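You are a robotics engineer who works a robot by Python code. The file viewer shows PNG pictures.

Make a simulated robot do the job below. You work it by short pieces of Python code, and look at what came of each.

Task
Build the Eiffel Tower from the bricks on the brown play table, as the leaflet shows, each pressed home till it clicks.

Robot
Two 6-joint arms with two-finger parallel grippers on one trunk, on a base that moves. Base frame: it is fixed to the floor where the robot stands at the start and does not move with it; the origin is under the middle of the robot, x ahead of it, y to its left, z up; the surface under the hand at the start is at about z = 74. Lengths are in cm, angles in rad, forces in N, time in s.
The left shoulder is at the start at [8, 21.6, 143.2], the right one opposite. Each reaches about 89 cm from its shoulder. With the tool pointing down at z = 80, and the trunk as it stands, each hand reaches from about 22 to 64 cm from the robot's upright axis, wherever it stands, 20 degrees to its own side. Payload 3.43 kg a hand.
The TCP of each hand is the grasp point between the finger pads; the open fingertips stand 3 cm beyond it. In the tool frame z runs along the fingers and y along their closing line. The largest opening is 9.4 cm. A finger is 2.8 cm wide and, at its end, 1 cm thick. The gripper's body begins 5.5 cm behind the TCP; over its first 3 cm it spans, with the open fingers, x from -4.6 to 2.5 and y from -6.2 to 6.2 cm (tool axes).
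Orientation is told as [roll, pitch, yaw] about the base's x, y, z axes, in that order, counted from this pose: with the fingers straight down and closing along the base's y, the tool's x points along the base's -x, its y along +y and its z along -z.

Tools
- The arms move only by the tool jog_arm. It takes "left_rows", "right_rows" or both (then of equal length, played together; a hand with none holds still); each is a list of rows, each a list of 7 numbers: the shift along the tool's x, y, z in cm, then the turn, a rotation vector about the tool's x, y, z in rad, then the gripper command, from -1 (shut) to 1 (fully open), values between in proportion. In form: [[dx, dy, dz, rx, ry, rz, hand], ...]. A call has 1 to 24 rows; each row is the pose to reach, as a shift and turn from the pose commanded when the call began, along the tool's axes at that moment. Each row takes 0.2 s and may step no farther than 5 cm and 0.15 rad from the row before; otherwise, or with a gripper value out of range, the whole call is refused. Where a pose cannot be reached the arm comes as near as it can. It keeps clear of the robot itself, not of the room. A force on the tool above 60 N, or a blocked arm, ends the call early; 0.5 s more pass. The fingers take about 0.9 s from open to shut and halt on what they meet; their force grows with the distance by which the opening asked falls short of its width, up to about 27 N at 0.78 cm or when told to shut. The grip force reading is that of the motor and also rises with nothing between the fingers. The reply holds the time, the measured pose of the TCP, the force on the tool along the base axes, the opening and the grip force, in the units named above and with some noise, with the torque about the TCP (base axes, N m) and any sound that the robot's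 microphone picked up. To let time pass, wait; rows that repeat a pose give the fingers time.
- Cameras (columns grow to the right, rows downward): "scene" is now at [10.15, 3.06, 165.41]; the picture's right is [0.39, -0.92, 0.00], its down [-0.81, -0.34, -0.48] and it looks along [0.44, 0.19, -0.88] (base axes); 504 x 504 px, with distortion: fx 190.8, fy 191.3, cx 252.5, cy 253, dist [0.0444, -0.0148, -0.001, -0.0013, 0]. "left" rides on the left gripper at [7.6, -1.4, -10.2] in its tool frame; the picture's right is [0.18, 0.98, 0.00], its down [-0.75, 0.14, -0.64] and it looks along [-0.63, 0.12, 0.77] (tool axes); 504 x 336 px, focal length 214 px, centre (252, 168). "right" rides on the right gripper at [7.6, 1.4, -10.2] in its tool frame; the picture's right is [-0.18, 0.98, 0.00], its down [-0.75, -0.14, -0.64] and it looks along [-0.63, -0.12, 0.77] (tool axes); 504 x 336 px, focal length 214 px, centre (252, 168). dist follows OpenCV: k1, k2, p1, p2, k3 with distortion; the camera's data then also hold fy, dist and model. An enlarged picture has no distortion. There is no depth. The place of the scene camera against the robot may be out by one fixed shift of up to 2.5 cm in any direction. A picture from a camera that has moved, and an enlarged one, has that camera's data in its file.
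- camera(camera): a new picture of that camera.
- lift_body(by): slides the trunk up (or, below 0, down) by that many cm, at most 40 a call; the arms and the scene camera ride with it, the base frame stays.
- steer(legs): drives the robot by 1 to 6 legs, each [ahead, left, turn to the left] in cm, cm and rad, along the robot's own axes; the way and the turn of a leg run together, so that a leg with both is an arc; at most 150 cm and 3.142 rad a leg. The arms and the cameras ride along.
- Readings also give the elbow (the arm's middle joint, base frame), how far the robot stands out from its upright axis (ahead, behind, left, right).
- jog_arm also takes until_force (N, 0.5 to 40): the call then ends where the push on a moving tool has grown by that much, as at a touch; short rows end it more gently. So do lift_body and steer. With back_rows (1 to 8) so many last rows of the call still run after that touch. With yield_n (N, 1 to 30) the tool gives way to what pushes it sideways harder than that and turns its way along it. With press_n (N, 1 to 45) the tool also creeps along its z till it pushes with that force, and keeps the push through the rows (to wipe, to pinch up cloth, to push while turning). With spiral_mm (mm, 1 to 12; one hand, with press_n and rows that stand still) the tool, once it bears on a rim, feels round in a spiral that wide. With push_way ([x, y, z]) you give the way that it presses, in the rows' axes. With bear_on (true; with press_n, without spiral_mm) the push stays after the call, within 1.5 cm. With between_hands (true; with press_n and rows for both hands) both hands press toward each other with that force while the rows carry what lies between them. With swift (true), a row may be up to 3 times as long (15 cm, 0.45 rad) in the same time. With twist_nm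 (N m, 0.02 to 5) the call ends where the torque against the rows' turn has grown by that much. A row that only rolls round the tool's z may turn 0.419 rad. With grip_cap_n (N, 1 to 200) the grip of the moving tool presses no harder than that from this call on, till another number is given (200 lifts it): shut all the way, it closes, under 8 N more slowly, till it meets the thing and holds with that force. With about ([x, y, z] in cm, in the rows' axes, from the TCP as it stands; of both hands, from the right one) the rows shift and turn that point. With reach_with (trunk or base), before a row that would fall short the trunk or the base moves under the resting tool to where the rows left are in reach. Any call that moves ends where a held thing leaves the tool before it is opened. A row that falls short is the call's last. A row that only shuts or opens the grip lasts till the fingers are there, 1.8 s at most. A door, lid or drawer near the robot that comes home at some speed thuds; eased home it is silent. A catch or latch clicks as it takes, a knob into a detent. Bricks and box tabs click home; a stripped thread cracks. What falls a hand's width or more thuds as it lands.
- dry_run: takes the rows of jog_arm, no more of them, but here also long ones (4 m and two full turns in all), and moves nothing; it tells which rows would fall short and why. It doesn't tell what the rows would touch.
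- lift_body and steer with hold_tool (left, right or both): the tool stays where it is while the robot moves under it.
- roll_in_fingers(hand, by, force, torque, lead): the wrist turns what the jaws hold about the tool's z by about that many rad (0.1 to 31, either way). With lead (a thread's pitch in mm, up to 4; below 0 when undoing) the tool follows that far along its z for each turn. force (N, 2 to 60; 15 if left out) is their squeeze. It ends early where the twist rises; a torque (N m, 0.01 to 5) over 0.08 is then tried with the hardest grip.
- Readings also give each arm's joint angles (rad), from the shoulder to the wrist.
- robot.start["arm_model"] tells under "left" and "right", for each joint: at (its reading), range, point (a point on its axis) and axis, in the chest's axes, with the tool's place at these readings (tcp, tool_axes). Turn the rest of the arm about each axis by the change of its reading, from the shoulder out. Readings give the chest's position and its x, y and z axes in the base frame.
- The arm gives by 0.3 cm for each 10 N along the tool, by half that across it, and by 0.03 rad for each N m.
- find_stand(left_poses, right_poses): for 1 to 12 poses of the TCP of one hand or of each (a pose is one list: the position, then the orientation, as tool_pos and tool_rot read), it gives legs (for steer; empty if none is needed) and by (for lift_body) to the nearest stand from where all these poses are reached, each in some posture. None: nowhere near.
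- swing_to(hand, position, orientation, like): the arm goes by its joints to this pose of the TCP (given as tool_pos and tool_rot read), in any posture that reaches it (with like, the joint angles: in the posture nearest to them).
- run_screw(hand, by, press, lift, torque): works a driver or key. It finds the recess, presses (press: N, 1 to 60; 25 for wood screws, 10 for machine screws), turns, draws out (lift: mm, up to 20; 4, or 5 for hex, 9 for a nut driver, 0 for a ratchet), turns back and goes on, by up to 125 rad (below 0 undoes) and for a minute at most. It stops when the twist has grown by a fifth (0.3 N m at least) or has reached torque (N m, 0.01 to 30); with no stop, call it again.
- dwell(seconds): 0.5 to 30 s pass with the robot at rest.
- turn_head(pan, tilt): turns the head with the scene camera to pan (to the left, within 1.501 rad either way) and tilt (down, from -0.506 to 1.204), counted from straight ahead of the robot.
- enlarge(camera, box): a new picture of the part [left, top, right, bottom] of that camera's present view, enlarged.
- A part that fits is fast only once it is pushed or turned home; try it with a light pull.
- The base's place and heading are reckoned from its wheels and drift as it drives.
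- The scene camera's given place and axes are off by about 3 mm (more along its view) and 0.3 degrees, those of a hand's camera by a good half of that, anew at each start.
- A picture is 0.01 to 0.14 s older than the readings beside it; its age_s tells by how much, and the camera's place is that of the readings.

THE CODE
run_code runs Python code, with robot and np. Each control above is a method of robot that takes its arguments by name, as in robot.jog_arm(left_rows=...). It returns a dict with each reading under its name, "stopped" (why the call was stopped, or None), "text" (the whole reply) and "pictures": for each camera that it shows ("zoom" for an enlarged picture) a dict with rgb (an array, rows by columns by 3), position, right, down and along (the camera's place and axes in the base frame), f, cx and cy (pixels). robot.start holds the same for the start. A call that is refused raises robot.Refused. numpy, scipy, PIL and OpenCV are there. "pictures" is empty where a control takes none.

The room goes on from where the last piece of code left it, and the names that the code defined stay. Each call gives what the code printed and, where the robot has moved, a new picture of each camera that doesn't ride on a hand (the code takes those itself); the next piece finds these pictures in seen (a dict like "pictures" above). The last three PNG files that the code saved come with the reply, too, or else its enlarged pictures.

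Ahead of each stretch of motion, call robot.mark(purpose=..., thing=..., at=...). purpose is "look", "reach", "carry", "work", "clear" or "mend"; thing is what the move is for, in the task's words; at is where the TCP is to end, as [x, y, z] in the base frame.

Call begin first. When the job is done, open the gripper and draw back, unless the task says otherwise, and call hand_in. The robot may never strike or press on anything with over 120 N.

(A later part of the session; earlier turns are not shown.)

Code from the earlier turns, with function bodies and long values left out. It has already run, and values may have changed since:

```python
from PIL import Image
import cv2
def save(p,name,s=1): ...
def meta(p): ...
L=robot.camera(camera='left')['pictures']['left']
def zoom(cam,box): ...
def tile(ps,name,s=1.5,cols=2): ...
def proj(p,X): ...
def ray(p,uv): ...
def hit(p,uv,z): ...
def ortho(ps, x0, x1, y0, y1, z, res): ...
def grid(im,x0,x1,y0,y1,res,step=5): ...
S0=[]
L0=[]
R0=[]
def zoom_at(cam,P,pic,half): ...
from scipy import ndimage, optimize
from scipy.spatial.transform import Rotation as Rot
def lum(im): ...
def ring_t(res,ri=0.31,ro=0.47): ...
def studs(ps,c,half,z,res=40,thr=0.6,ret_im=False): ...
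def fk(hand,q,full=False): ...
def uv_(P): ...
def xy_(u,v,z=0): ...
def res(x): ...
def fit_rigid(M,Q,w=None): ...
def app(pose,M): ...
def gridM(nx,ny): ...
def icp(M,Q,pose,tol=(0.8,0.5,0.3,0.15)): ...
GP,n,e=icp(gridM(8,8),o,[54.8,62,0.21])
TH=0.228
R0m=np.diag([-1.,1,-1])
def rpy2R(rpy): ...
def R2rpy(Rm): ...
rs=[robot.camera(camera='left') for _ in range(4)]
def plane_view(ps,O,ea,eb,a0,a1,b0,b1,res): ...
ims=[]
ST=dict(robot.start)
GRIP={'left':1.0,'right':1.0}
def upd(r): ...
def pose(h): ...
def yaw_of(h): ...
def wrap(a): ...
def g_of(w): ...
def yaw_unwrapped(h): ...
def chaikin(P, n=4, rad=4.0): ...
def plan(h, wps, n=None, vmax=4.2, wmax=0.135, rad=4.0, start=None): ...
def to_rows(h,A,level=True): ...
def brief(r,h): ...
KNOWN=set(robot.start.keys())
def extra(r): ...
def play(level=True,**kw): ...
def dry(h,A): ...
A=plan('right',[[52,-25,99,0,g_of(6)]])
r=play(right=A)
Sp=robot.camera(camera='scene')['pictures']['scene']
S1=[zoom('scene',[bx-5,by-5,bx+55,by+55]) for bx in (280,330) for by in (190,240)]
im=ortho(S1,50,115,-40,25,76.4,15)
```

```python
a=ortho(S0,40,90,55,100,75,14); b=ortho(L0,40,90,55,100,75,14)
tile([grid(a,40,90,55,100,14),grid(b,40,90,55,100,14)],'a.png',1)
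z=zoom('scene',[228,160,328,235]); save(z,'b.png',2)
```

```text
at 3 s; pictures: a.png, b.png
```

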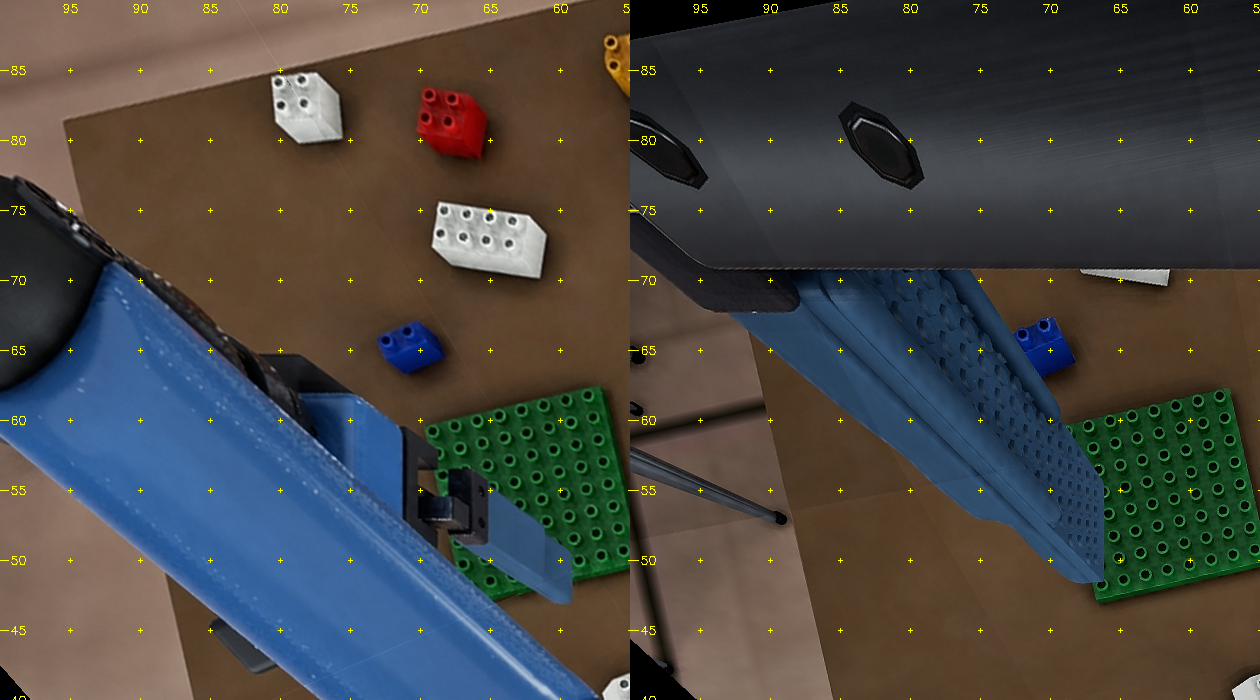

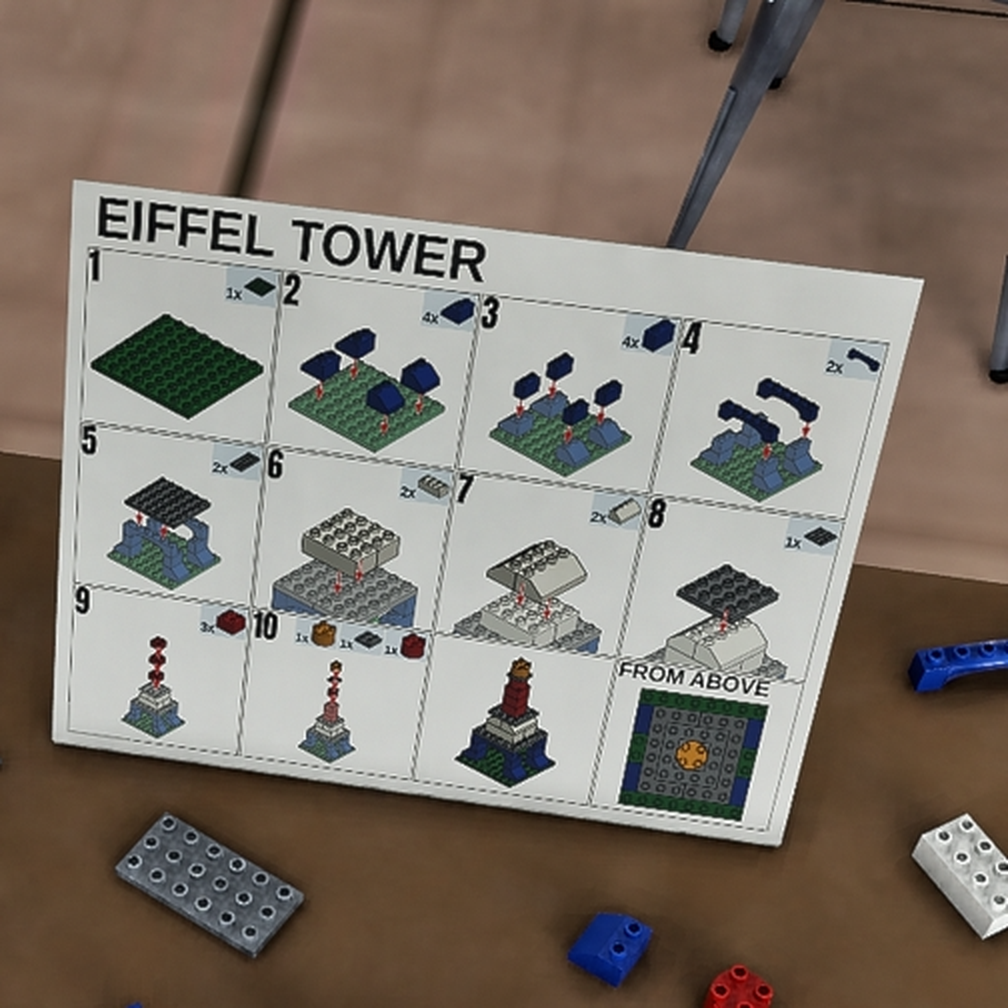

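```python
ZT=74.0; SH=0.45; BH=1.92; PH=0.64
def G(nx,ny): return gridM(nx,ny)
KIND={
 'slope2':dict(n=(2,2),h=BH,st=np.array([[-.8,-.8],[-.8,.8]]),slope=True),
 'b12':dict(n=(1,2),h=BH,st=G(1,2)),
 'arch':dict(n=(6,1),h=BH,st=G(6,1)),
 'p36':dict(n=(3,6),h=PH,st=G(3,6)),
 'b24':dict(n=(4,2),h=BH,st=G(4,2)),
 'slope4':dict(n=(2,4),h=BH,st=G(1,4)+[-.8,0],slope=True),
 'p44':dict(n=(4,4),h=PH,st=G(4,4)),
 'b22':dict(n=(2,2),h=BH,st=G(2,2)),
 'r22':dict(n=(2,2),h=BH,st=G(2,2),round=True),
 'p22':dict(n=(2,2),h=PH,st=G(2,2)),
 'base':dict(n=(8,8),h=PH,st=G(8,8))}
def search(M,Q,guess,dxy=1.2,dth=0.5):
    best=(-1,None); 
    for th in guess[2]+np.arange(-dth,dth+1e-6,0.04):
        Mr=app(np.array([0,0,th]),M)
        T=(Q[:,None,:2]-Mr[None,:,:2]).reshape(-1,2); T=T[np.linalg.norm(T-guess[:2],axis=1)<dxy]
        for t in T:
            D=np.linalg.norm((Mr+t)[:,None]-Q[None,:,:2],axis=2); j=D.argmin(1)
            s=(np.exp(-(D.min(1)/0.15)**2)*Q[j,3]**2).sum()
            if s>best[0]: best=(s,np.r_[t,th])
    return best[1]
def find_piece(ps,kind,guess,zb=ZT,dxy=1.2,dth=0.5,thr=0.62):
    K=KIND[kind]; guess=np.array(guess,float); half=np.abs(K['st']).max()*1.2+dxy+1.2
    Q=studs(ps,guess[:2],half,zb+K['h']+SH,thr=thr)
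    g=search(K['st'],Q,guess,dxy,dth)
    return icp(K['st'],Q,g,(0.25,0.2))
def wire(kind,pz,zb):
    K=KIND[kind]; a,b=K['n'][0]*.8,K['n'][1]*.8; h=K['h']; L=[]
    if K.get('round'):
        t=np.linspace(0,2*np.pi,33)
        for z in (0,h): L.append(np.c_[1.6*np.cos(t),1.6*np.sin(t),0*t+z])
    else:
        prof=[(-a,0),(a,0),(a,0.35),(0,h),(-a,h),(-a,0)] if K.get('slope') else [(-a,0),(a,0),(a,h),(-a,h),(-a,0)]
        for s in (-b,b): L.append(np.array([[x,s,z] for x,z in prof]))
        for x,z in prof[:-1]: L.append(np.array([[x,-b,z],[x,b,z]]))
    t=np.linspace(0,2*np.pi,25)
    for s in K['st']: L.append(np.c_[s[0]+.47*np.cos(t),s[1]+.47*np.sin(t),0*t+h+SH])
    return [app(np.array(pz),l)+[0,0,zb] for l in L]
def draw(p,Ls,col=(255,255,0),im=None,s=2):
    if im is None: im=cv2.resize(p['rgb'],None,fx=s,fy=s,interpolation=cv2.INTER_CUBIC)
    for l in Ls:
        if (((l-p['position'])@p['along'])<1).any(): continue
        uv=proj(p,l)*s-0.5; cv2.polylines(im,[np.clip(uv*16,-1e6,1e6).round().astype(np.int32)],False,col,1,cv2.LINE_AA,4)
    return im
pi=np.pi
PCS={'sA':('slope2',[57,18.7,pi]),'sB':('slope2',[69.7,7.2,1.4]),'sC':('slope2',[76.3,51,pi-.15]),
 'b1':('b12',[43.7,26.7,-0.85]),'b2':('b12',[54.7,28.6,-0.85]),'b3':('b12',[57.6,11.3,0]),'b4':('b12',[65,70.6,0.45]),
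 'a1':('arch',[54.6,-2.2,0.6]),'a2':('arch',[98.6,-8,-1.03]),
 'p1':('p36',[50,8,0.47]),'p2':('p36',[65.6,29.2,-0.2]),
 'w1':('b24',[72.7,65.7,1.45]),'w2':('b24',[82.8,-10.4,0.9]),
 'ws1':('slope4',[45.2,37.6,-1.4]),'ws2':('slope4',[38,54.5,1.9]),
 'p44':('p44',[65.9,47.4,-0.1]),'r1':('b22',[54.7,42,-0.65]),'r2':('b22',[64.4,-12,0]),'r3':('b22',[81.3,67.7,-0.15]),
 'rr':('r22',[69.5,-0.4,-0.35]),'p22':('p22',[50,47.7,0.45]),'or':('r22',[85.3,54.5,0]),'wx':('b22',[82.4,78,0])}
Sall=[]
for n,(k,g) in PCS.items():
    z=zoom_at('scene',[g[0],g[1],76],Sp,21); Sall.append(z)
POS={}; ims=[]
for (n,(k,g)),z in zip(PCS.items(),Sall):
    if n=='ws2': z=zoom_at('left',[g[0],g[1],76],L,42)
    try:
        p,m,e=find_piece(z,k,g); POS[n]=p; print(n,p.round(2),m,len(KIND[k]['st']),round(e,3),'uv',uv_(p[:2]).round(1))
        im=draw(z,wire(k,p,ZT),s=1); c=proj(z,[p[0],p[1],75]); hw=150 if n=='ws2' else 130
        ims.append(cv2.resize(cv2.getRectSubPix(im,(2*hw,2*hw),tuple(float(v) for v in c)),(220,220),interpolation=cv2.INTER_AREA))
    except Exception as ex: print(n,'fail',ex)
tile(ims,'a.png',1,6)
```

```text
sA [57.06 18.67 -3.1 ] 2 2 0.015 uv [59.8  5.3]
sB [70.42  7.1   1.34] 2 2 0.013 uv [70.2 -9. ]
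sC [76.73 51.21  2.76] 2 2 0.013 uv [86.3 32.5]
b1 [43.85 26.55 -0.74] 2 2 0.017 uv [48.7 16. ]
b2 [54.71 28.49 -0.73] 2 2 0.01 uv [59.7 15.4]
b3 [57.9  11.44  0.07] 2 2 0.012 uv [59.  -1.9]
b4 [65.22 70.68  0.4 ] 2 2 0.01 uv [79.5 54.1]
a1 [54.69 -2.25  0.62] 6 6 0.049 uv [ 52.8 -14.6]
a2 [98.71 -7.93 -1.01] 6 6 0.049 uv [ 94.4 -30. ]
p1 [50.06  8.23  0.46] 18 18 0.05 uv [50.6 -3.3]
p2 [65.8  29.28 -0.22] 18 18 0.04 uv [70.7 13.6]
w1 [72.84 65.04  1.42] 8 8 0.027 uv [85.7 46.9]
w2 [ 82.86 -10.4    0.89] 8 8 0.032 uv [ 78.4 -28.9]
ws1 [45.68 37.62 -1.38] 4 4 0.027 uv [53.  26.3]
ws2 [38.38 54.53  1.92] 4 4 0.002 uv [49.7 44.4]
p44 [66.22 47.61 -0.11] 16 16 0.033 uv [75.3 31.4]
r1 [55.1  42.08 -0.73] 4 4 0.021 uv [63.2 28.5]
r2 [ 64.53 -11.99  -0.07] 4 4 0.022 uv [ 60.2 -26.3]
r3 [81.2  67.7  -0.16] 4 4 0.02 uv [94.4 47.6]
rr [69.52 -0.41 -0.39] 4 4 0.021 uv [ 67.6 -16.1]
p22 [50.07 47.85  0.45] 4 4 0.014 uv [59.6 35.3]
or [85.13 54.65  0.12] 4 4 0.016 uv [95.3 34. ]
wx [82.32 78.1   0.1 ] 4 4 0.013 uv [97.8 57.5]
at 3 s; pictures: a.png
```

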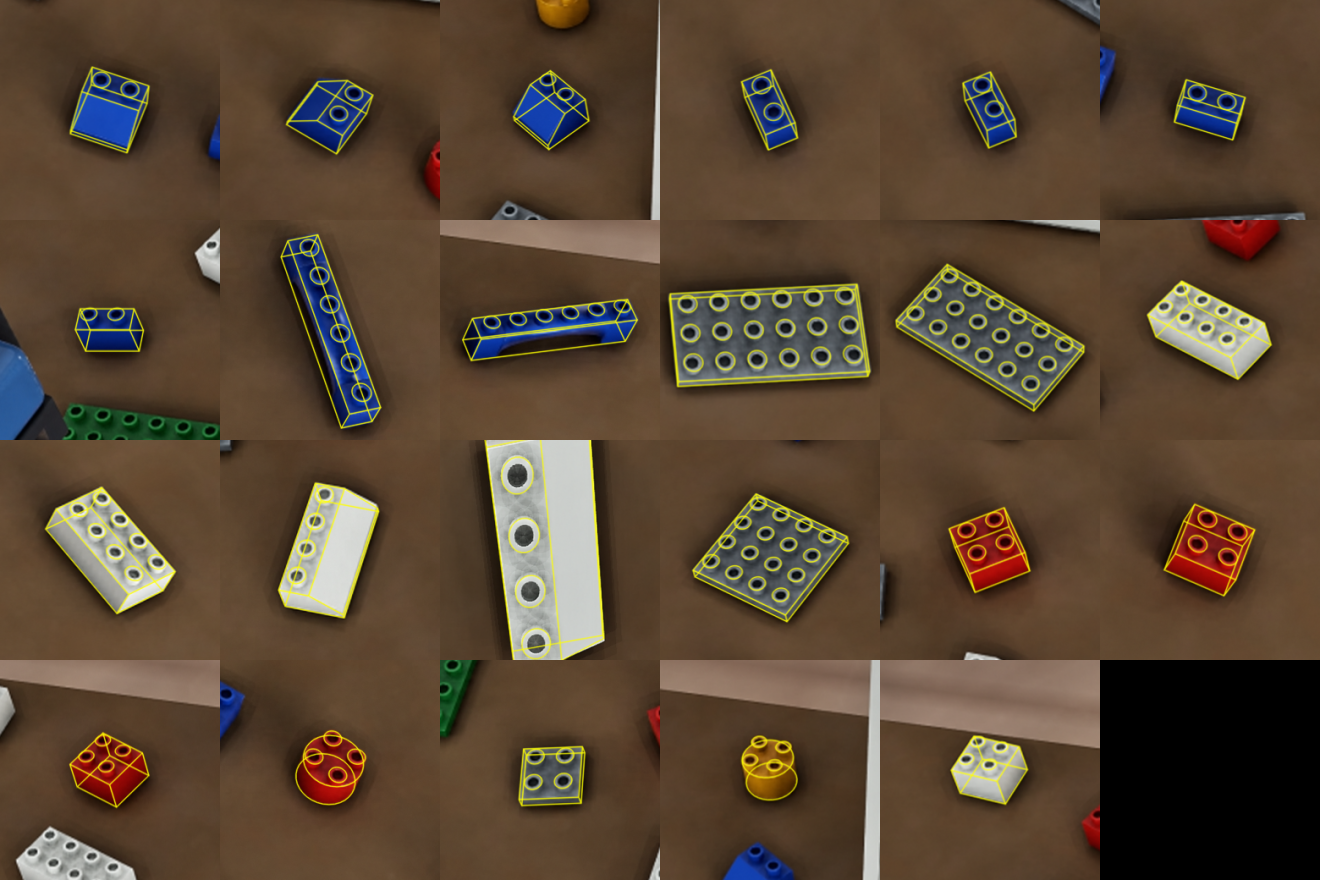

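```python
Al=plan('left',[[44,29,98.6,0,g_of(6)]]); Ar=plan('right',[[36,-27,97.5,0,g_of(6)]],n=len(Al))
print(dry('left',Al),dry('right',Ar))
robot.mark(purpose='reach',thing='blue slope bricks',at=[44,29,98.6])
r=play(left=Al,right=Ar)
Sp=robot.camera(camera='scene')['pictures']['scene']
S2=[zoom('scene',[bx-5,by-5,bx+55,by+55]) for bx in (125,175) for by in (180,230)]
im=ortho(S2,25,90,35,100,76.4,13); Image.fromarray(grid(im,25,90,35,100,13)).save('a.png')
```

```text
left hand would fall short: row 2, 3, 4, 5, 6, 7, 8 (row 2: joint 5 at its end (1 is at the shoulder); short by 0.9 cm and 0.0 rad; the last pose is in reach with the trunk moved by 5.0 cm; with reach_with the robot looks for a place from which the rows are in reach) right hand would fall short: row 2, 3, 4, 5, 6, 7, 8 (row 2: joint 5 at its end (1 is at the shoulder); short by 1.0 cm and 0.0 rad; the last pose is in reach with the trunk moved by 5.0 cm; with reach_with the robot looks for a place from which the rows are in reach)
left pos [40.4, 48.97, 98.72] rot [0.003, -0.008, -0.001] F [-0.2, 0.1, -0.1] open 8.82 gf 0.0 q [0.7, 0.23, 0.0, 1.78, 0.0, -2.01, -0.7] chest 143.2 t 4.1 stopped None
right pos [50.26, -25.07, 98.55] rot [-0.002, -0.002, 0.002] F [-0.6, -0.1, -0.4] open 6.05 gf 0.0 q [0.08, 0.23, 0.0, 1.78, 0.0, -2.01, -0.09] chest 143.2 t 4.1 stopped None
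   >> left hand out of reach, approached as far as the arm can: row 2 (row 2: joint 5 at its end (1 is at the shoulder); short by 0.9 cm and 0.0 rad)
   >> right hand out of reach, approached as far as the arm can: row 2 (row 2: joint 5 at its end (1 is at the shoulder); short by 0.9 cm and 0.0 rad)
   >> left joints allow a turn about the tool's z of: [2.269, -3.665]
   >> right joints allow a turn about the tool's z of: [2.967, -2.793]
at 4 s; pictures: scene, a.png
```

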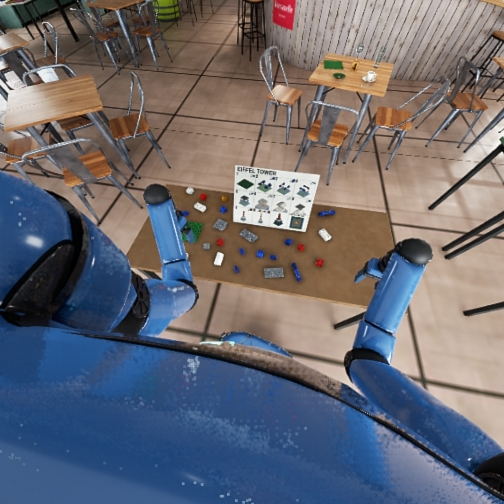

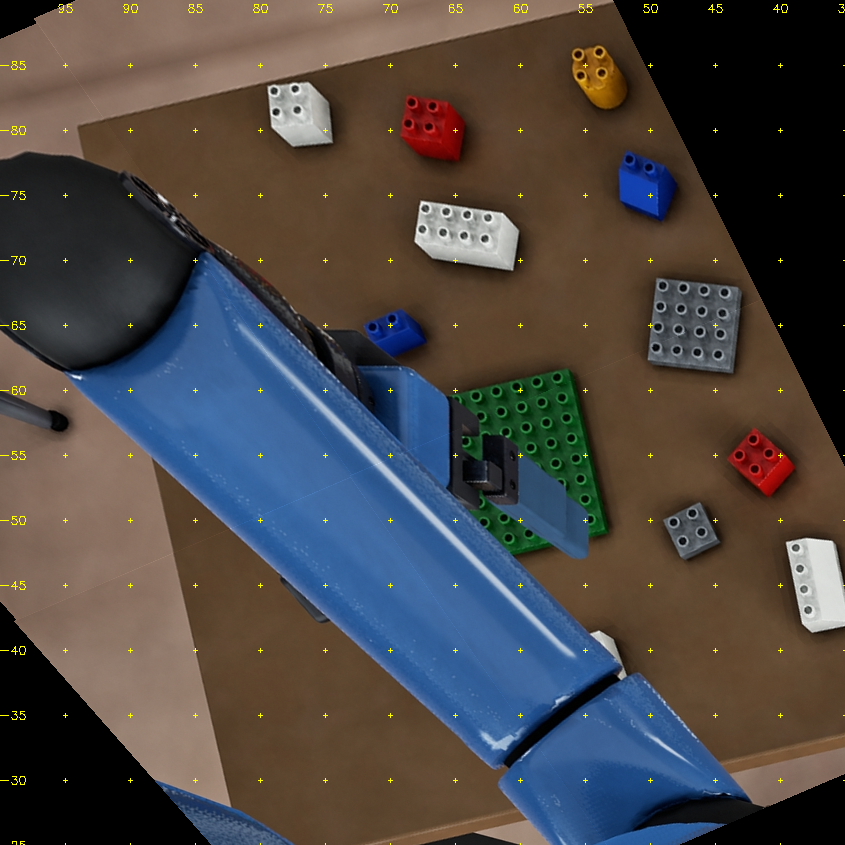

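```python
lim=[]
for q2 in np.linspace(-0.55,1.6,44):
    q4=2.0-q2; p,Rt=fk('left',[0,q2,0,q4,0,-2.0,0]); lim.append([p[0]-7.97,p[2]])
lim=np.array(lim); print(lim[::3].round(1).tolist())
_play=play
def play(check=True,level=True,**kw):
    if check:
        for h in ('left','right'):
            if h in kw:
                t=dry(h,kw[h])
                if 'every row is in reach' not in t: raise RuntimeError(t)
    return _play(level=level,**kw)
L=robot.camera(camera='left')['pictures']['left']; save(L,'a.png',2)
P,Rm=pose('left'); print('cam in tool',(Rm.T@(L['position']-P)).round(3),(Rm.T@L['along']).round(4),(Rm.T@L['right']).round(4))
P=np.array(robot.start['left_tool_pos']); Rm=rpy2R(robot.start['left_tool_rot']); print((Rm.T@(L0[0]['position']-P)).round(3),(Rm.T@L0[0]['along']).round(4),(Rm.T@L0[0]['right']).round(4))
R=robot.camera(camera='right')['pictures']['right']
P,Rm=pose('right'); print('cam in tool',(Rm.T@(R['position']-P)).round(3),(Rm.T@R['along']).round(4),(Rm.T@R['right']).round(4))
P=np.array(robot.start['right_tool_pos']); Rm=rpy2R(robot.start['right_tool_rot']); print((Rm.T@(R0[0]['position']-P)).round(3),(Rm.T@R0[0]['along']).round(4),(Rm.T@R0[0]['right']).round(4))
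```

```text
[[14.6, -43.5], [19.7, -45.4], [25.0, -46.7], [30.5, -47.1], [35.9, -46.6], [41.2, -45.4], [46.3, -43.4], [51.0, -40.7], [55.3, -37.2], [59.0, -33.2], [62.1, -28.7], [64.4, -23.8], [66.0, -18.5], [66.8, -13.1], [66.7, -7.7]]
cam in tool [  7.577  -1.537 -10.196] [-0.6299  0.1206  0.7673] [ 0.1857  0.9825 -0.002 ]
[  7.6    -1.48  -10.288] [-0.6291  0.117   0.7684] [1.833e-01 9.830e-01 3.000e-04]
cam in tool [  7.817   1.335 -10.268] [-0.6299 -0.1171  0.7677] [-1.835e-01  9.830e-01 -6.000e-04]
[  7.77    1.56  -10.233] [-0.6299 -0.1165  0.7679] [-0.1851  0.9827 -0.0028]
at 4 s; pictures: a.png
```

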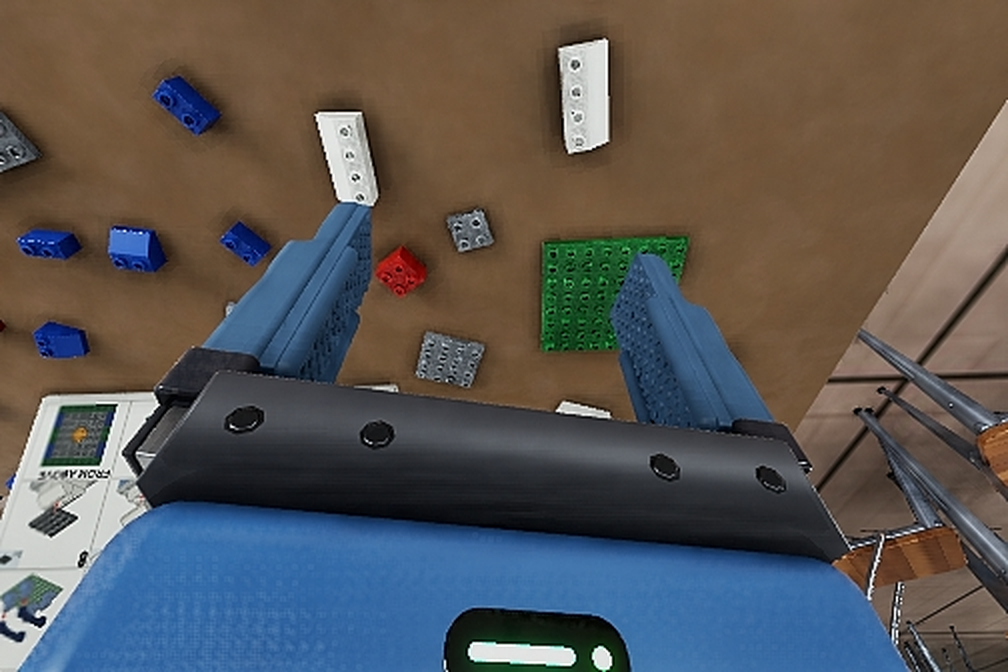

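```python
Al=plan('left',[[41,44,95.6,0,g_of(7.5)],[44,29,95.5,0,g_of(6)]],rad=3); Ar=plan('right',[[47,-25.5,95.6,0,g_of(6)],[36,-27,95.5,0,g_of(6)]],n=len(Al),rad=3)
robot.mark(purpose='reach',thing='blue slope bricks',at=[44,29,95.5])
r=play(left=Al,right=Ar)
Sp=robot.camera(camera='scene')['pictures']['scene']
S2=[zoom('scene',[bx-5,by-5,bx+55,by+55]) for bx in (125,175) for by in (180,230)]
im=ortho(S2,25,90,35,100,76.4,13); Image.fromarray(grid(im,25,90,35,100,13)).save('a.png')
```

```text
left pos [43.88, 28.9, 95.21] rot [0.008, 0.005, 0.002] F [0.0, 0.0, 0.6] open 6.07 gf 0.0 q [0.2, 0.06, 0.0, 1.9, -0.01, -1.96, -0.2] chest 143.2 t 6.1 stopped None
right pos [35.85, -27.09, 95.6] rot [-0.002, -0.002, 0.002] F [-0.7, -0.4, -0.6] open 6.05 gf 0.1 q [0.19, -0.16, 0.0, 2.14, 0.0, -1.98, -0.2] chest 143.2 t 6.1 stopped None
   >> left joints allow a turn about the tool's z of: [2.793, -3.142]
   >> right joints allow a turn about the tool's z of: [3.142, -2.793]
at 6 s; pictures: scene, a.png
```

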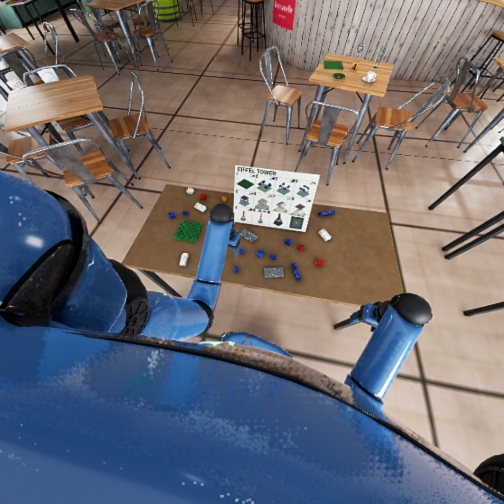

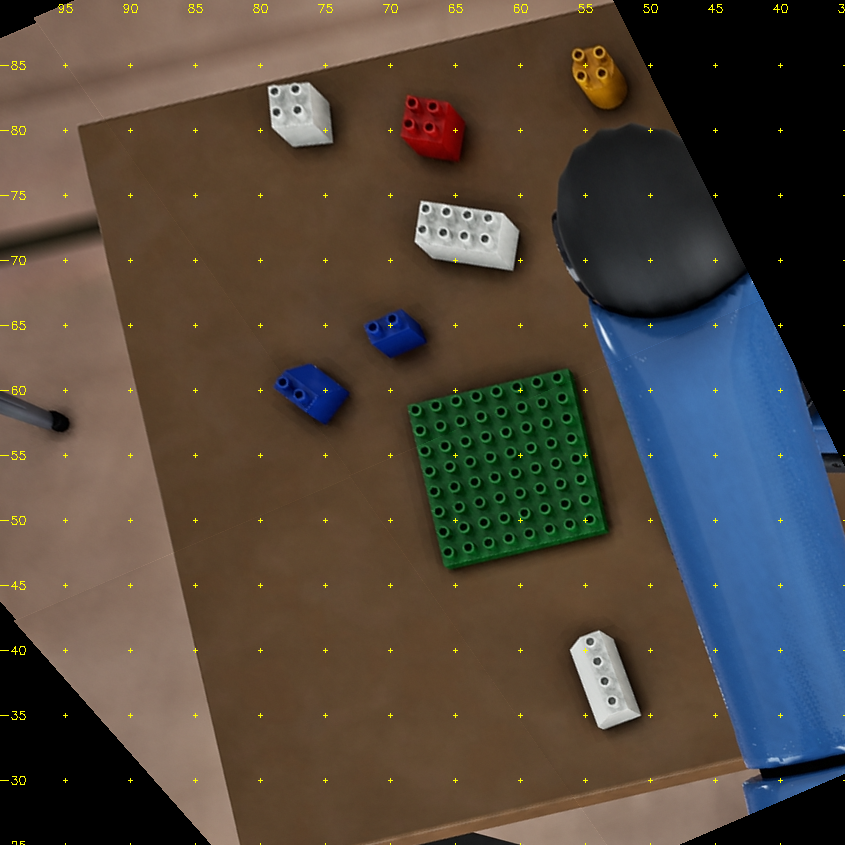

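```python
z=zoom_at('scene',[60.7,77,76],Sp,21); p,m,e=find_piece(z,'slope2',[61,76.8,-0.9]); POS['sD']=p; PCS['sD']=('slope2',p); print(p,m,e,uv_(p[:2]))
def drive_to(u,v,head=None,**kw):
    x,y,h=ST['robot x, y, heading']; head=TH if head is None else head
    d=xy_(u,v)[:2]-np.array([x,y]); th=head-h; a=-(h+th/2); k=np.sinc(th/2/np.pi)
    leg=[float((np.cos(a)*d[0]-np.sin(a)*d[1])/k),float((np.sin(a)*d[0]+np.cos(a)*d[1])/k),float(th)]
    r=upd(robot.steer(legs=[leg],**kw)); b=r['robot x, y, heading']; print('leg',np.round(leg,2),'->',b,uv_(b[:2]).round(1),r['stopped']); extra(r); return r
def trunk(z,**kw):
    r=upd(robot.lift_body(by=float(z-ST['chest position'][2]),**kw)); print('chest',r['chest position'],r['stopped'],r['left_tool_pos'],r['right_tool_pos']); extra(r); return r
robot.mark(purpose='reach',thing='blue slope bricks',at=xy_(72,59,87.3).round(1).tolist())
r=drive_to(28,30)
if not r['stopped']: trunk(135)
print(ST['stands out'])
```

```text
[60.82814384 77.25356222 -0.65980828] 2 0.011473861946506833 [76.71553823 61.50530182]
leg [24.34 32.8   0.23] -> [20.04, 34.56, 0.23] [27.3 29.1] None
chest [20.35, 34.4, 135.05] None [56.23, 72.6, 87.11] [61.4, 16.44, 87.37]
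[48.6, 34.2, 37.5, 35.6]
at 10 s; pictures: scene, 136_zoom.png
```

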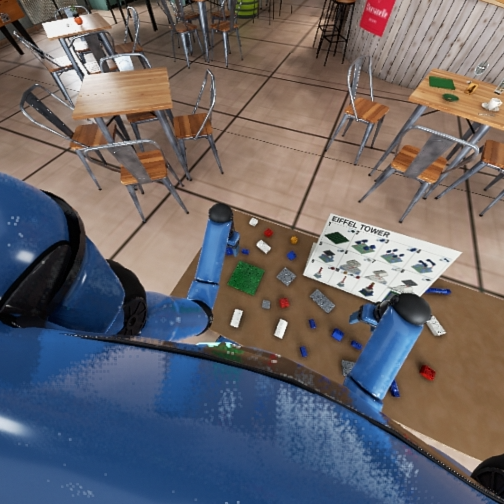

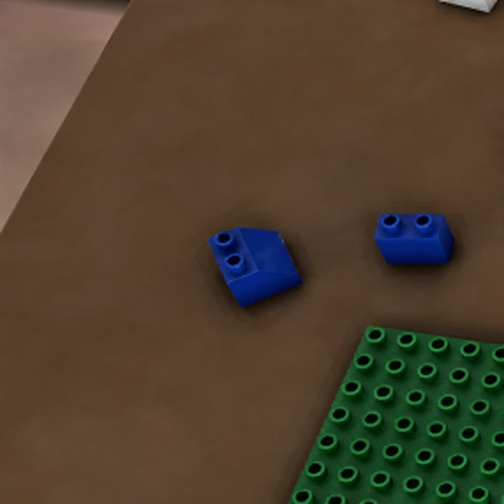

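```python
def snap(cam): return robot.camera(camera=cam)['pictures'][cam]
def cover(cam,pic,Ps,half,margin=8):
    # enlargements that cover the points Ps
    uv=proj(pic,np.array(Ps,float)); h,w=pic['rgb'].shape[:2]
    x0,y0=np.clip(uv.min(0)-margin,0,[w,h]); x1,y1=np.clip(uv.max(0)+margin,0,[w,h])
    bw=2*half; bh=bw*h/w; nx=max(1,int(np.ceil((x1-x0)/(bw-4)))); ny=max(1,int(np.ceil((y1-y0)/(bh-4))))
    cxs=(x0+x1)/2+(np.arange(nx)-(nx-1)/2)*(bw-4); cys=(y0+y1)/2+(np.arange(ny)-(ny-1)/2)*(bh-4); out=[]
    for cx in cxs:
        for cy in cys:
            cx=np.clip(cx,bw/2,w-bw/2); cy=np.clip(cy,bh/2,h-bh/2); out.append(zoom(cam,[cx-bw/2,cy-bh/2,cx+bw/2,cy+bh/2]))
    return out
L=snap('left');R=snap('right');Sp=snap('scene')
tile([L,R],'a.png',1.4)
def corners(c,hf,z): return [[c[0]+a*hf,c[1]+b*hf,z] for a in (-1,1) for b in (-1,1)]
for n in ['sD','b4','w1']:
    k=PCS[n][0]; ps=cover('left',L,corners(POS[n],3,76),63)
    try: p,m,e=find_piece(ps,k,POS[n]); print('L',n,p.round(3),m,round(e,3),(p-POS[n]).round(2))
    except Exception as ex: print(n,'fail')
for n in ['sA','sB','rr','p2']:
    k=PCS[n][0]; ps=cover('right',R,corners(POS[n],3,76),63)
    try: p,m,e=find_piece(ps,k,POS[n]); print('R',n,p.round(3),m,round(e,3),(p-POS[n]).round(2))
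    except Exception as ex: print(n,'fail')
ps=cover('left',L,corners(GP,8,75),84); Q=studs(ps,GP[:2],9,75.09,thr=.7); print('L plate',icp(G(8,8),Q,GP))
ps=cover('scene',Sp,corners(GP,8,75),42); Q=studs(ps,GP[:2],9,75.09,thr=.7); print('S plate',icp(G(8,8),Q,GP),GP)
for n in ['sA','sC','p2','p44','r1','r3','or','w1','p22','ws1','ws2','b1','b2','r2','w2','a2']:
    k=PCS[n][0]; z=zoom_at('scene',[POS[n][0],POS[n][1],76],Sp,25)
    try: p,m,e=find_piece(z,k,POS[n]); print('S',n,p.round(3),m,round(e,3),(p-POS[n]).round(2))
    except Exception as ex: print(n,'fail')
```

```text
L sD [59.961 76.715 -0.646] 2 0.001 [-0.87 -0.54  0.01]
L b4 [63.986 70.213  0.   ] 1 0.0 [-1.23 -0.47 -0.4 ]
L w1 [71.854 64.83   1.425] 2 0.003 [-0.98 -0.21  0.  ]
R sA [56.438 18.819 -3.098] 2 0.008 [-0.62  0.15  0.01]
R sB [69.376  6.256  0.   ] 1 0.0 [-1.04 -0.85 -1.34]
R rr [68.676  0.323 -0.38 ] 4 0.012 [-0.85  0.73  0.01]
R p2 [64.941 29.179 -0.217] 17 0.037 [-0.86 -0.1   0.  ]
L plate (array([54.25507043, 61.96757052,  0.23164717]), 35, 0.0165643940914473)
S plate (array([55.63448516, 61.88013807,  0.23004396]), 56, 0.09009751315623095) [54.96150726 62.10125815  0.22557542]
S sA [56.359 17.749 -3.098] 2 0.016 [-0.7  -0.92  0.01]
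S sC [76.    50.528  2.76 ] 2 0.016 [-0.73 -0.68  0.  ]
S p2 [65.093 28.455 -0.217] 18 0.056 [-0.71 -0.82  0.  ]
S p44 [65.451 46.876 -0.107] 16 0.048 [-0.77 -0.74  0.  ]
S r1 [54.318 41.285 -0.721] 4 0.024 [-0.78 -0.79  0.  ]
S r3 [80.433 67.135 -0.162] 4 0.022 [-0.77 -0.57  0.  ]
S or [84.424 54.046  0.128] 4 0.023 [-0.7  -0.61  0.  ]
S w1 [72.036 64.414  1.425] 8 0.038 [-0.8  -0.62  0.  ]
S p22 [49.235 47.026  0.453] 4 0.023 [-0.83 -0.82  0.  ]
S ws1 [44.868 36.757 -1.371] 4 0.035 [-0.81 -0.86  0.01]
S ws2 [38.754 54.322  1.927] 3 0.026 [ 0.37 -0.2   0.  ]
S b1 [43.075 25.645 -0.735] 2 0.015 [-0.77 -0.9   0.01]
S b2 [53.964 27.617 -0.72 ] 2 0.015 [-0.75 -0.87  0.01]
S r2 [ 63.993 -12.965  -0.071] 4 0.022 [-0.54 -0.97  0.  ]
S w2 [ 82.388 -11.301   0.897] 7 0.037 [-0.47 -0.9   0.  ]
S a2 [98.298 -8.754 -1.01 ] 6 0.057 [-0.41 -0.83  0.  ]
at 10 s; pictures: a.png
```

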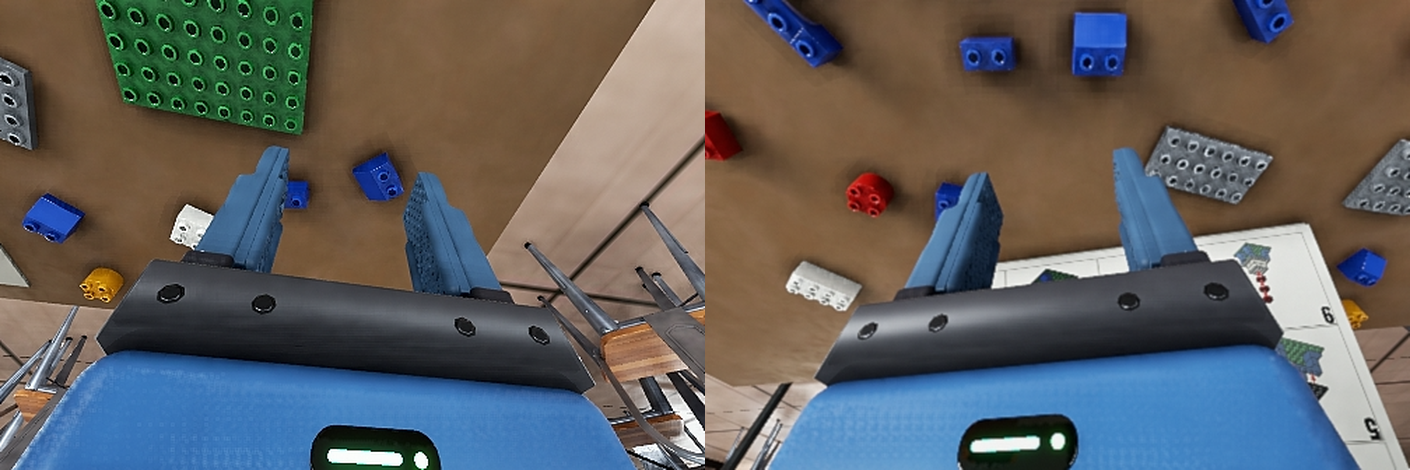

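```python
H0={}
for n,ps in [('p44',L0),('b2',L0),('sA',R0),('ws1',L0),('b1',L0),('p22',L0),('p2',R0),('b3',R0),('sB',R0),('rr',R0),('r2',R0),('a1',R0)]:
    p,m,e=find_piece(ps,PCS[n][0],POS[n]); 
    if m>=2: H0[n]=p
S0pic=robot.start['pictures']['scene']
pairs=[]
for n,p in H0.items():
    zt=ZT+KIND[PCS[n][0]]['h']+SH
    pairs.append((S0pic,-0.004,proj(S0pic,[POS[n][0],POS[n][1],zt]),np.array([p[0],p[1],zt])))
hd=ST['robot x, y, heading'][2]
for n,pt,ps_ in [('sA',[56.438,18.819],[56.359,17.749]),('p2',[64.941,29.179],[65.093,28.455]),('w1',[71.854,64.83],[72.036,64.414])]:
    zt=ZT+KIND[PCS[n][0]]['h']+SH; pairs.append((Sp,hd,proj(Sp,ps_+[zt]),np.array(pt+[zt])))
def fixs(p,hd,x):
    q=dict(p); Rz=Rot.from_euler('z',hd).as_matrix(); q['position']=p['position']+Rz@x[:3]; dR=Rot.from_rotvec(Rz@x[3:]).as_matrix()
    for k in ('right','down','along'): q[k]=dR@p[k]
    return q
def res(x): return np.r_[np.concatenate([(hit(fixs(p,hd,x),uv,P[2])-P)[:2] for p,hd,uv,P in pairs])/0.1,x[3:]/0.005]
s=optimize.least_squares(res,np.zeros(6)); SCAL=s.x; print(SCAL.round(4),(s.fun[:-3]*.1).round(2))
def scene_at(P,half=25):
    Sp=snap('scene'); return fixs(zoom_at('scene',P,fixs(Sp,ST['robot x, y, heading'][2],SCAL),half),ST['robot x, y, heading'][2],SCAL)
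POS0=dict(POS)
GP=np.array([54.255,61.968,0.2316])
ims=[]
for n in POS0:
    k=PCS[n][0]; g=POS0[n]+[-0.85,-0.2,0]; z=scene_at([g[0],g[1],76])
    try:
        p,m,e=find_piece(z,k,g,dxy=0.8,dth=0.1)
        ok=m>=max(2,0.7*len(KIND[k]['st']))
    except Exception as ex: ok=False
    POS[n]=p if ok else g
    print(n,ok,POS[n].round(2),(POS[n]-POS0[n]).round(2), uv_(POS[n][:2]).round(1))
```

```text
[ 1.4475e+00  5.9000e-02 -1.1011e+00  6.8000e-03  9.9000e-03  1.0000e-04] [-0.13 -0.03 -0.07 -0.03  0.08  0.04 -0.02  0.02 -0.03 -0.04 -0.02  0.05
  0.08  0.14  0.06 -0.01  0.04 -0.05  0.05 -0.08  0.04 -0.14  0.04 -0.11
 -0.07  0.08 -0.03  0.24 -0.09 -0.12]
sA True [56.35 18.91 -3.1 ] [-0.71  0.24  0.  ] [59.2  5.7]
sB False [69.57  6.9   1.34] [-0.85 -0.2   0.  ] [69.3 -9. ]
sC True [75.59 51.06  2.76] [-1.14 -0.15  0.01] [85.2 32.7]
b1 True [43.36 26.61 -0.73] [-0.48  0.06  0.01] [48.3 16.1]
b2 True [54.04 28.55 -0.72] [-0.67  0.06  0.01] [59.1 15.6]
b3 True [57.21 11.79  0.07] [-0.69  0.35  0.  ] [58.4 -1.4]
b4 True [64.27 70.27  0.41] [-0.95 -0.42  0.  ] [78.5 53.9]
a1 False [53.84 -2.45  0.62] [-0.85 -0.2   0.  ] [ 51.9 -14.6]
a2 True [97.91 -8.13 -1.01] [-0.8  -0.21 -0.  ] [ 93.5 -30.1]
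p1 False [49.21  8.03  0.46] [-0.85 -0.2   0.  ] [49.8 -3.3]
p2 True [64.92 29.39 -0.22] [-0.89  0.11  0.  ] [69.9 14. ]
w1 True [71.78 64.71  1.42] [-1.06 -0.33  0.  ] [84.5 46.8]
w2 False [ 82.01 -10.6    0.89] [-0.85 -0.2   0.  ] [ 77.5 -28.9]
ws1 True [45.14 37.52 -1.37] [-0.54 -0.1   0.01] [52.4 26.3]
ws2 True [37.63 54.31  1.93] [-0.75 -0.21  0.  ] [48.9 44.4]
p44 True [65.3  47.5  -0.11] [-0.92 -0.12  0.  ] [74.3 31.5]
r1 True [54.4  42.   -0.72] [-0.7  -0.08  0.  ] [62.5 28.6]
r2 False [ 63.68 -12.19  -0.07] [-0.85 -0.2   0.  ] [ 59.3 -26.3]
r3 True [79.97 67.35 -0.16] [-1.23 -0.35  0.  ] [93.1 47.5]
rr False [68.67 -0.61 -0.39] [-0.85 -0.2   0.  ] [ 66.8 -16.1]
p22 True [49.42 47.69  0.45] [-0.65 -0.16  0.  ] [58.9 35.3]
or True [83.82 54.52  0.12] [-1.3  -0.14  0.  ] [94.  34.2]
wx True [81.04 77.58  0.09] [-1.28 -0.52 -0.01] [96.5 57.3]
sD True [59.94 76.78 -0.65] [-0.89 -0.47  0.01] [75.7 61.2]
at 10 s; pictures: 215_zoom.png, 217_zoom.png, 219_zoom.png
```

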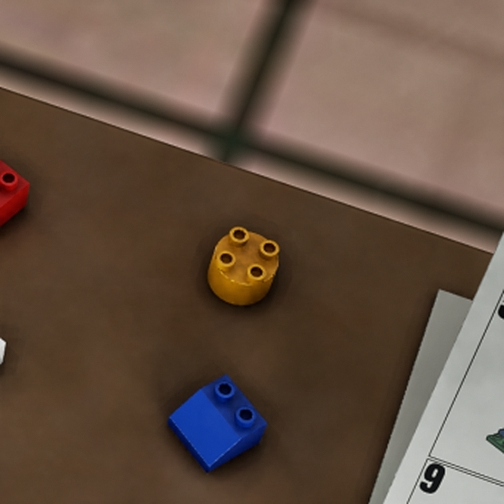

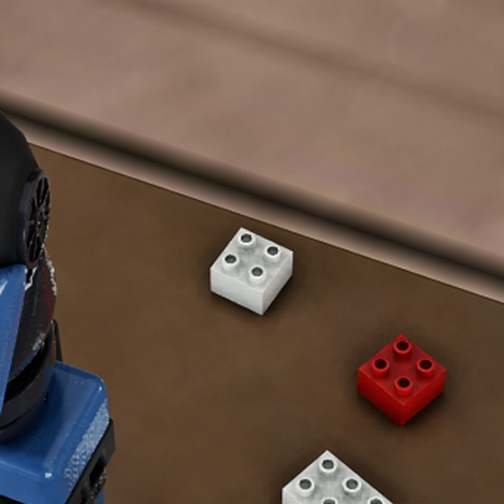

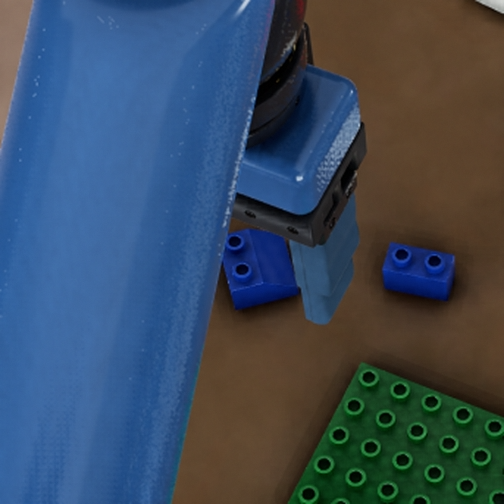

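```python
POS['sD']=np.array([59.961,76.715,-0.646]); POS['rr']=np.array([68.68,0.1,-0.385]); POS['sB']=np.array([69.57,7.3,1.34])
ONTABLE=set(POS)
def rect(c,yaw,a,b): return app(np.array([c[0],c[1],yaw]),np.array([[-a,-b],[a,-b],[a,b],[-a,b]]))
def poly_pts(P,n=12): return np.concatenate([np.linspace(P[i],P[(i+1)%len(P)],n) for i in range(len(P))])
def finger_clear(c,yaw,w,skip=()):
    out=[]
    F=[rect(app(np.array([c[0],c[1],yaw]),np.array([[0,s*(w/2+0.7)]]))[0],yaw,1.5,0.7) for s in (-1,1)]
    items=[(n,PCS[n][0],POS[n]) for n in ONTABLE if n not in skip]+[('base','base',GP)]
    for n,k,p in items:
        Pn=rect(p[:2],p[2],KIND[k]['n'][0]*.8,KIND[k]['n'][1]*.8).astype(np.float32)
        d=min(-cv2.pointPolygonTest(Pn,(float(q[0]),float(q[1])),True) for f in F for q in poly_pts(f))
        if d<2.5: out.append((n,round(d,2)))
    return out
def grasp_xy(n,off=(0,0)): return app(POS[n],np.array([off],float))[0]
OBS=[]
def look(h,Ps,half=63,tag=''):
    pic=snap(h); ps=cover(h,pic,Ps,half,margin=4); OBS.append(dict(h=h,tag=tag,ps=ps,pose=pose(h),open=ST[h+'_opening'],q=list(ST[h+'_joint angles']))); return pic,ps
def intool(h,pic):
    P,Rm=pose(h); return (Rm.T@(pic['position']-P)).round(3)
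c=grasp_xy('sD',(-0.2,0)); yw=POS['sD'][2]; print(finger_clear(c,yw,5.4,('sD',)))
A=plan('left',[[c[0],c[1],81.5,yw,g_of(5.4)],[c[0],c[1],77.75,yw,g_of(5.4)]],rad=2.5,vmax=3)
robot.mark(purpose='reach',thing='blue slope brick',at=[c[0],c[1],77.75])
r=play(left=A)
pic,ps=look('left',corners(POS['sD'],2.5,75.5),tag='sD pre')
p,m,e=find_piece(ps,'slope2',POS['sD']); print(p,m,e,intool('left',pic))
z=zoom('left',[168,60,336,172]); Image.fromarray(draw(z,wire('slope2',p,ZT))).save('a.png')
```

```text
[]
left pos [59.73, 76.84, 77.83] rot [0.0, 0.001, -0.646] F [-1.0, 0.3, -0.3] open 5.38 gf 0.0 q [0.26, 0.17, 0.0, 1.46, 0.0, -1.64, -1.14] chest 135.0 t 12.4 stopped None
   >> left joints allow a turn about the tool's z of: [1.745, -4.014]
[59.67617717 76.77338366 -0.64674349] 2 0.006889776088861212 [  7.751  -1.327 -10.292]
at 12 s; pictures: scene, a.png
```

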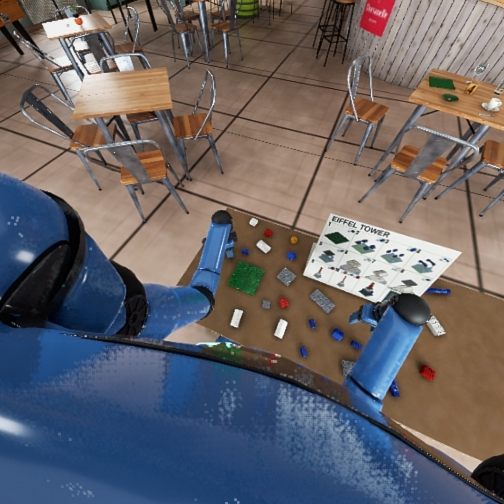

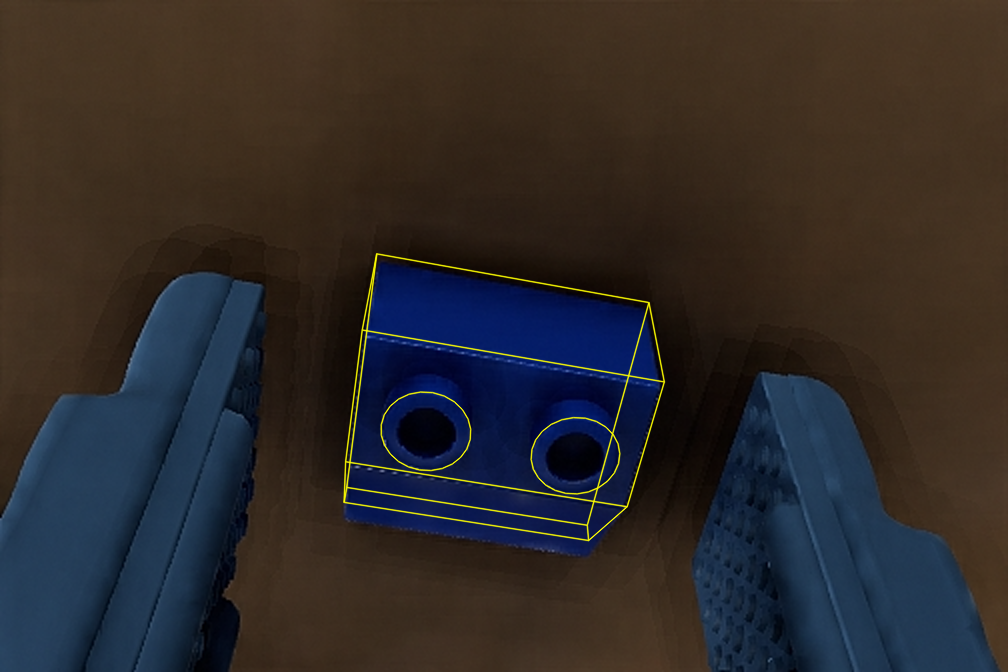

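```python
def camR(p): return np.stack([p['right'],p['down'],p['along']],1)
def px0(box,uv,s): # pixel of an enlargement shown at scale s -> direction in camera axes
    k=(box[2]-box[0])/504/s; return np.array([(box[0]+uv[0]*k-252)/214.4,(box[1]+uv[1]*k-168)/214.4])
RC={}
RC['left']=Rot.from_matrix([rpy2R(robot.start['left_tool_rot']).T@camR(L0[0]),pose('left')[1].T@camR(pic)]).mean().as_matrix()
RC['right']=Rot.from_matrix([rpy2R(robot.start['right_tool_rot']).T@camR(R0[0]),pose('right')[1].T@camR(R)]).mean().as_matrix()
pts={'left':[(px0([168,60,336,172],(264,285),2),(1,-2.69)),(px0([168,60,336,172],(762,374),2),(1,2.69)),(px0([168,60,336,172],(693,565),2),(-1,2.69)),
 (px0([125,85,215,145],(371,114),1.2),(1,-4.69)),(px0([290,115,380,175],(219,83),1.2),(1,4.69)),(px0([290,115,380,175],(127,293),1.2),(-1,4.69))],
 'right':[(px0([130,115,220,175],(328,83),1.2),(1,-4.7)),(px0([130,115,220,175],(421,289),1.2),(-1,-4.7)),(px0([290,90,380,150],(188,89),1.2),(1,4.7)),(px0([290,90,380,150],(184,340),1.2),(-1,4.7))]}
for h in pts:
    def res(x):
        o=[]
        for d,(sx,y) in pts[h]:
            c=RC[h].T@(np.array([sx*x[3],y+np.sign(y)*x[4],3.0])-x[:3]); o+=list((c[:2]/c[2]-d)*15)
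        return np.r_[o,(x[3]-1.4)*.3,x[4]*.3]
    s=optimize.least_squares(res,[7.6,0,-10.2,1.4,0]); print(h,s.x.round(3),s.fun.round(3))
# brick corners in the close view: top near corners, bottom near corners, lip corner
cs=[((364,336),(-1.6,None,'t')),((663,387),(-1.6,None,'t')),((376,259),(-1.6,None,'b')),((649,307),(-1.6,None,'b')),((345,518),(1.6,None,'l')),((586,556),(1.6,None,'l'))]
def res(x):
    sh,lip,zs,gap=x; zt=zs-sh; o=[]
    Q=np.array([hit(z,(426/2,431/2),zs),hit(z,(575/2,455/2),zs)]); pp=fit_rigid(KIND['slope2']['st'],Q)
    o.append((np.linalg.norm(Q[0]-Q[1])-1.6)*90)
    for i,(uv,(xx,_,k)) in enumerate(cs):
        P=app(pp,np.array([[xx-np.sign(xx)*gap,(1.6-gap)*(-1 if i%2==0 else 1),{'t':zt,'b':zt-1.92,'l':zt-1.92+lip}[k]]]))[0]
        o+=list(proj(z,P)*2-uv)
    return o
s=optimize.least_squares(res,[0.4,0.5,76.37,0.01]); print(s.x.round(3),np.round(s.fun,1))
P,_=pose('left')
robot.mark(purpose='reach',thing='blue slope brick',at=P.tolist())
r=upd(robot.jog_arm(left_rows=[[0,0,0,0,0,0,-1]])); GRIP['left']=-1; brief(r,'left'); extra(r)
pic,ps=look('left',corners(POS['sD'],2.5,75.5),tag='sD grip')
p,m,e=find_piece(ps,'slope2',POS['sD']); print(p,m,e,intool('left',pic),pic['position'])
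z=zoom('left',[168,60,336,172]); Image.fromarray(draw(z,wire('slope2',p,ZT))).save('a.png')
```

```text
left [  7.605  -1.304 -10.045   1.369   0.08 ] [-0.     0.018 -0.015 -0.015  0.003  0.019 -0.003  0.02   0.02  -0.026
 -0.004 -0.019 -0.009  0.024]
right [ 7.657e+00  1.591e+00 -1.013e+01  1.387e+00  4.000e-03] [-0.013  0.007  0.026  0.063 -0.012 -0.002  0.004 -0.065 -0.004  0.001]
[3.3400e-01 6.2900e-01 7.6307e+01 1.6000e-02] [ 0.2 -1.2  0.3 -0.5 -0.2  1.3  0.4 -1.8 -0.1 -1.6  0.   3.3 -0.6]
left pos [59.84, 76.98, 77.89] rot [0.0, 0.001, -0.646] F [-0.5, 0.7, 1.4] open 3.05 gf 26.8 q [0.26, 0.17, 0.0, 1.46, 0.0, -1.64, -1.14] chest 135.0 t 14.0 stopped None
   >> left_mean force: [-0.04, -0.11, 0.3]
   >> right_mean force: [0.0, -0.26, -0.02]
   >> left joints allow a turn about the tool's z of: [1.745, -4.014]
[59.63754986 76.85271857 -0.64469934] 2 0.00949926027226998 [  7.79   -1.507 -10.072] [52.72 80.46 87.97]
at 14 s; pictures: scene, a.png
```

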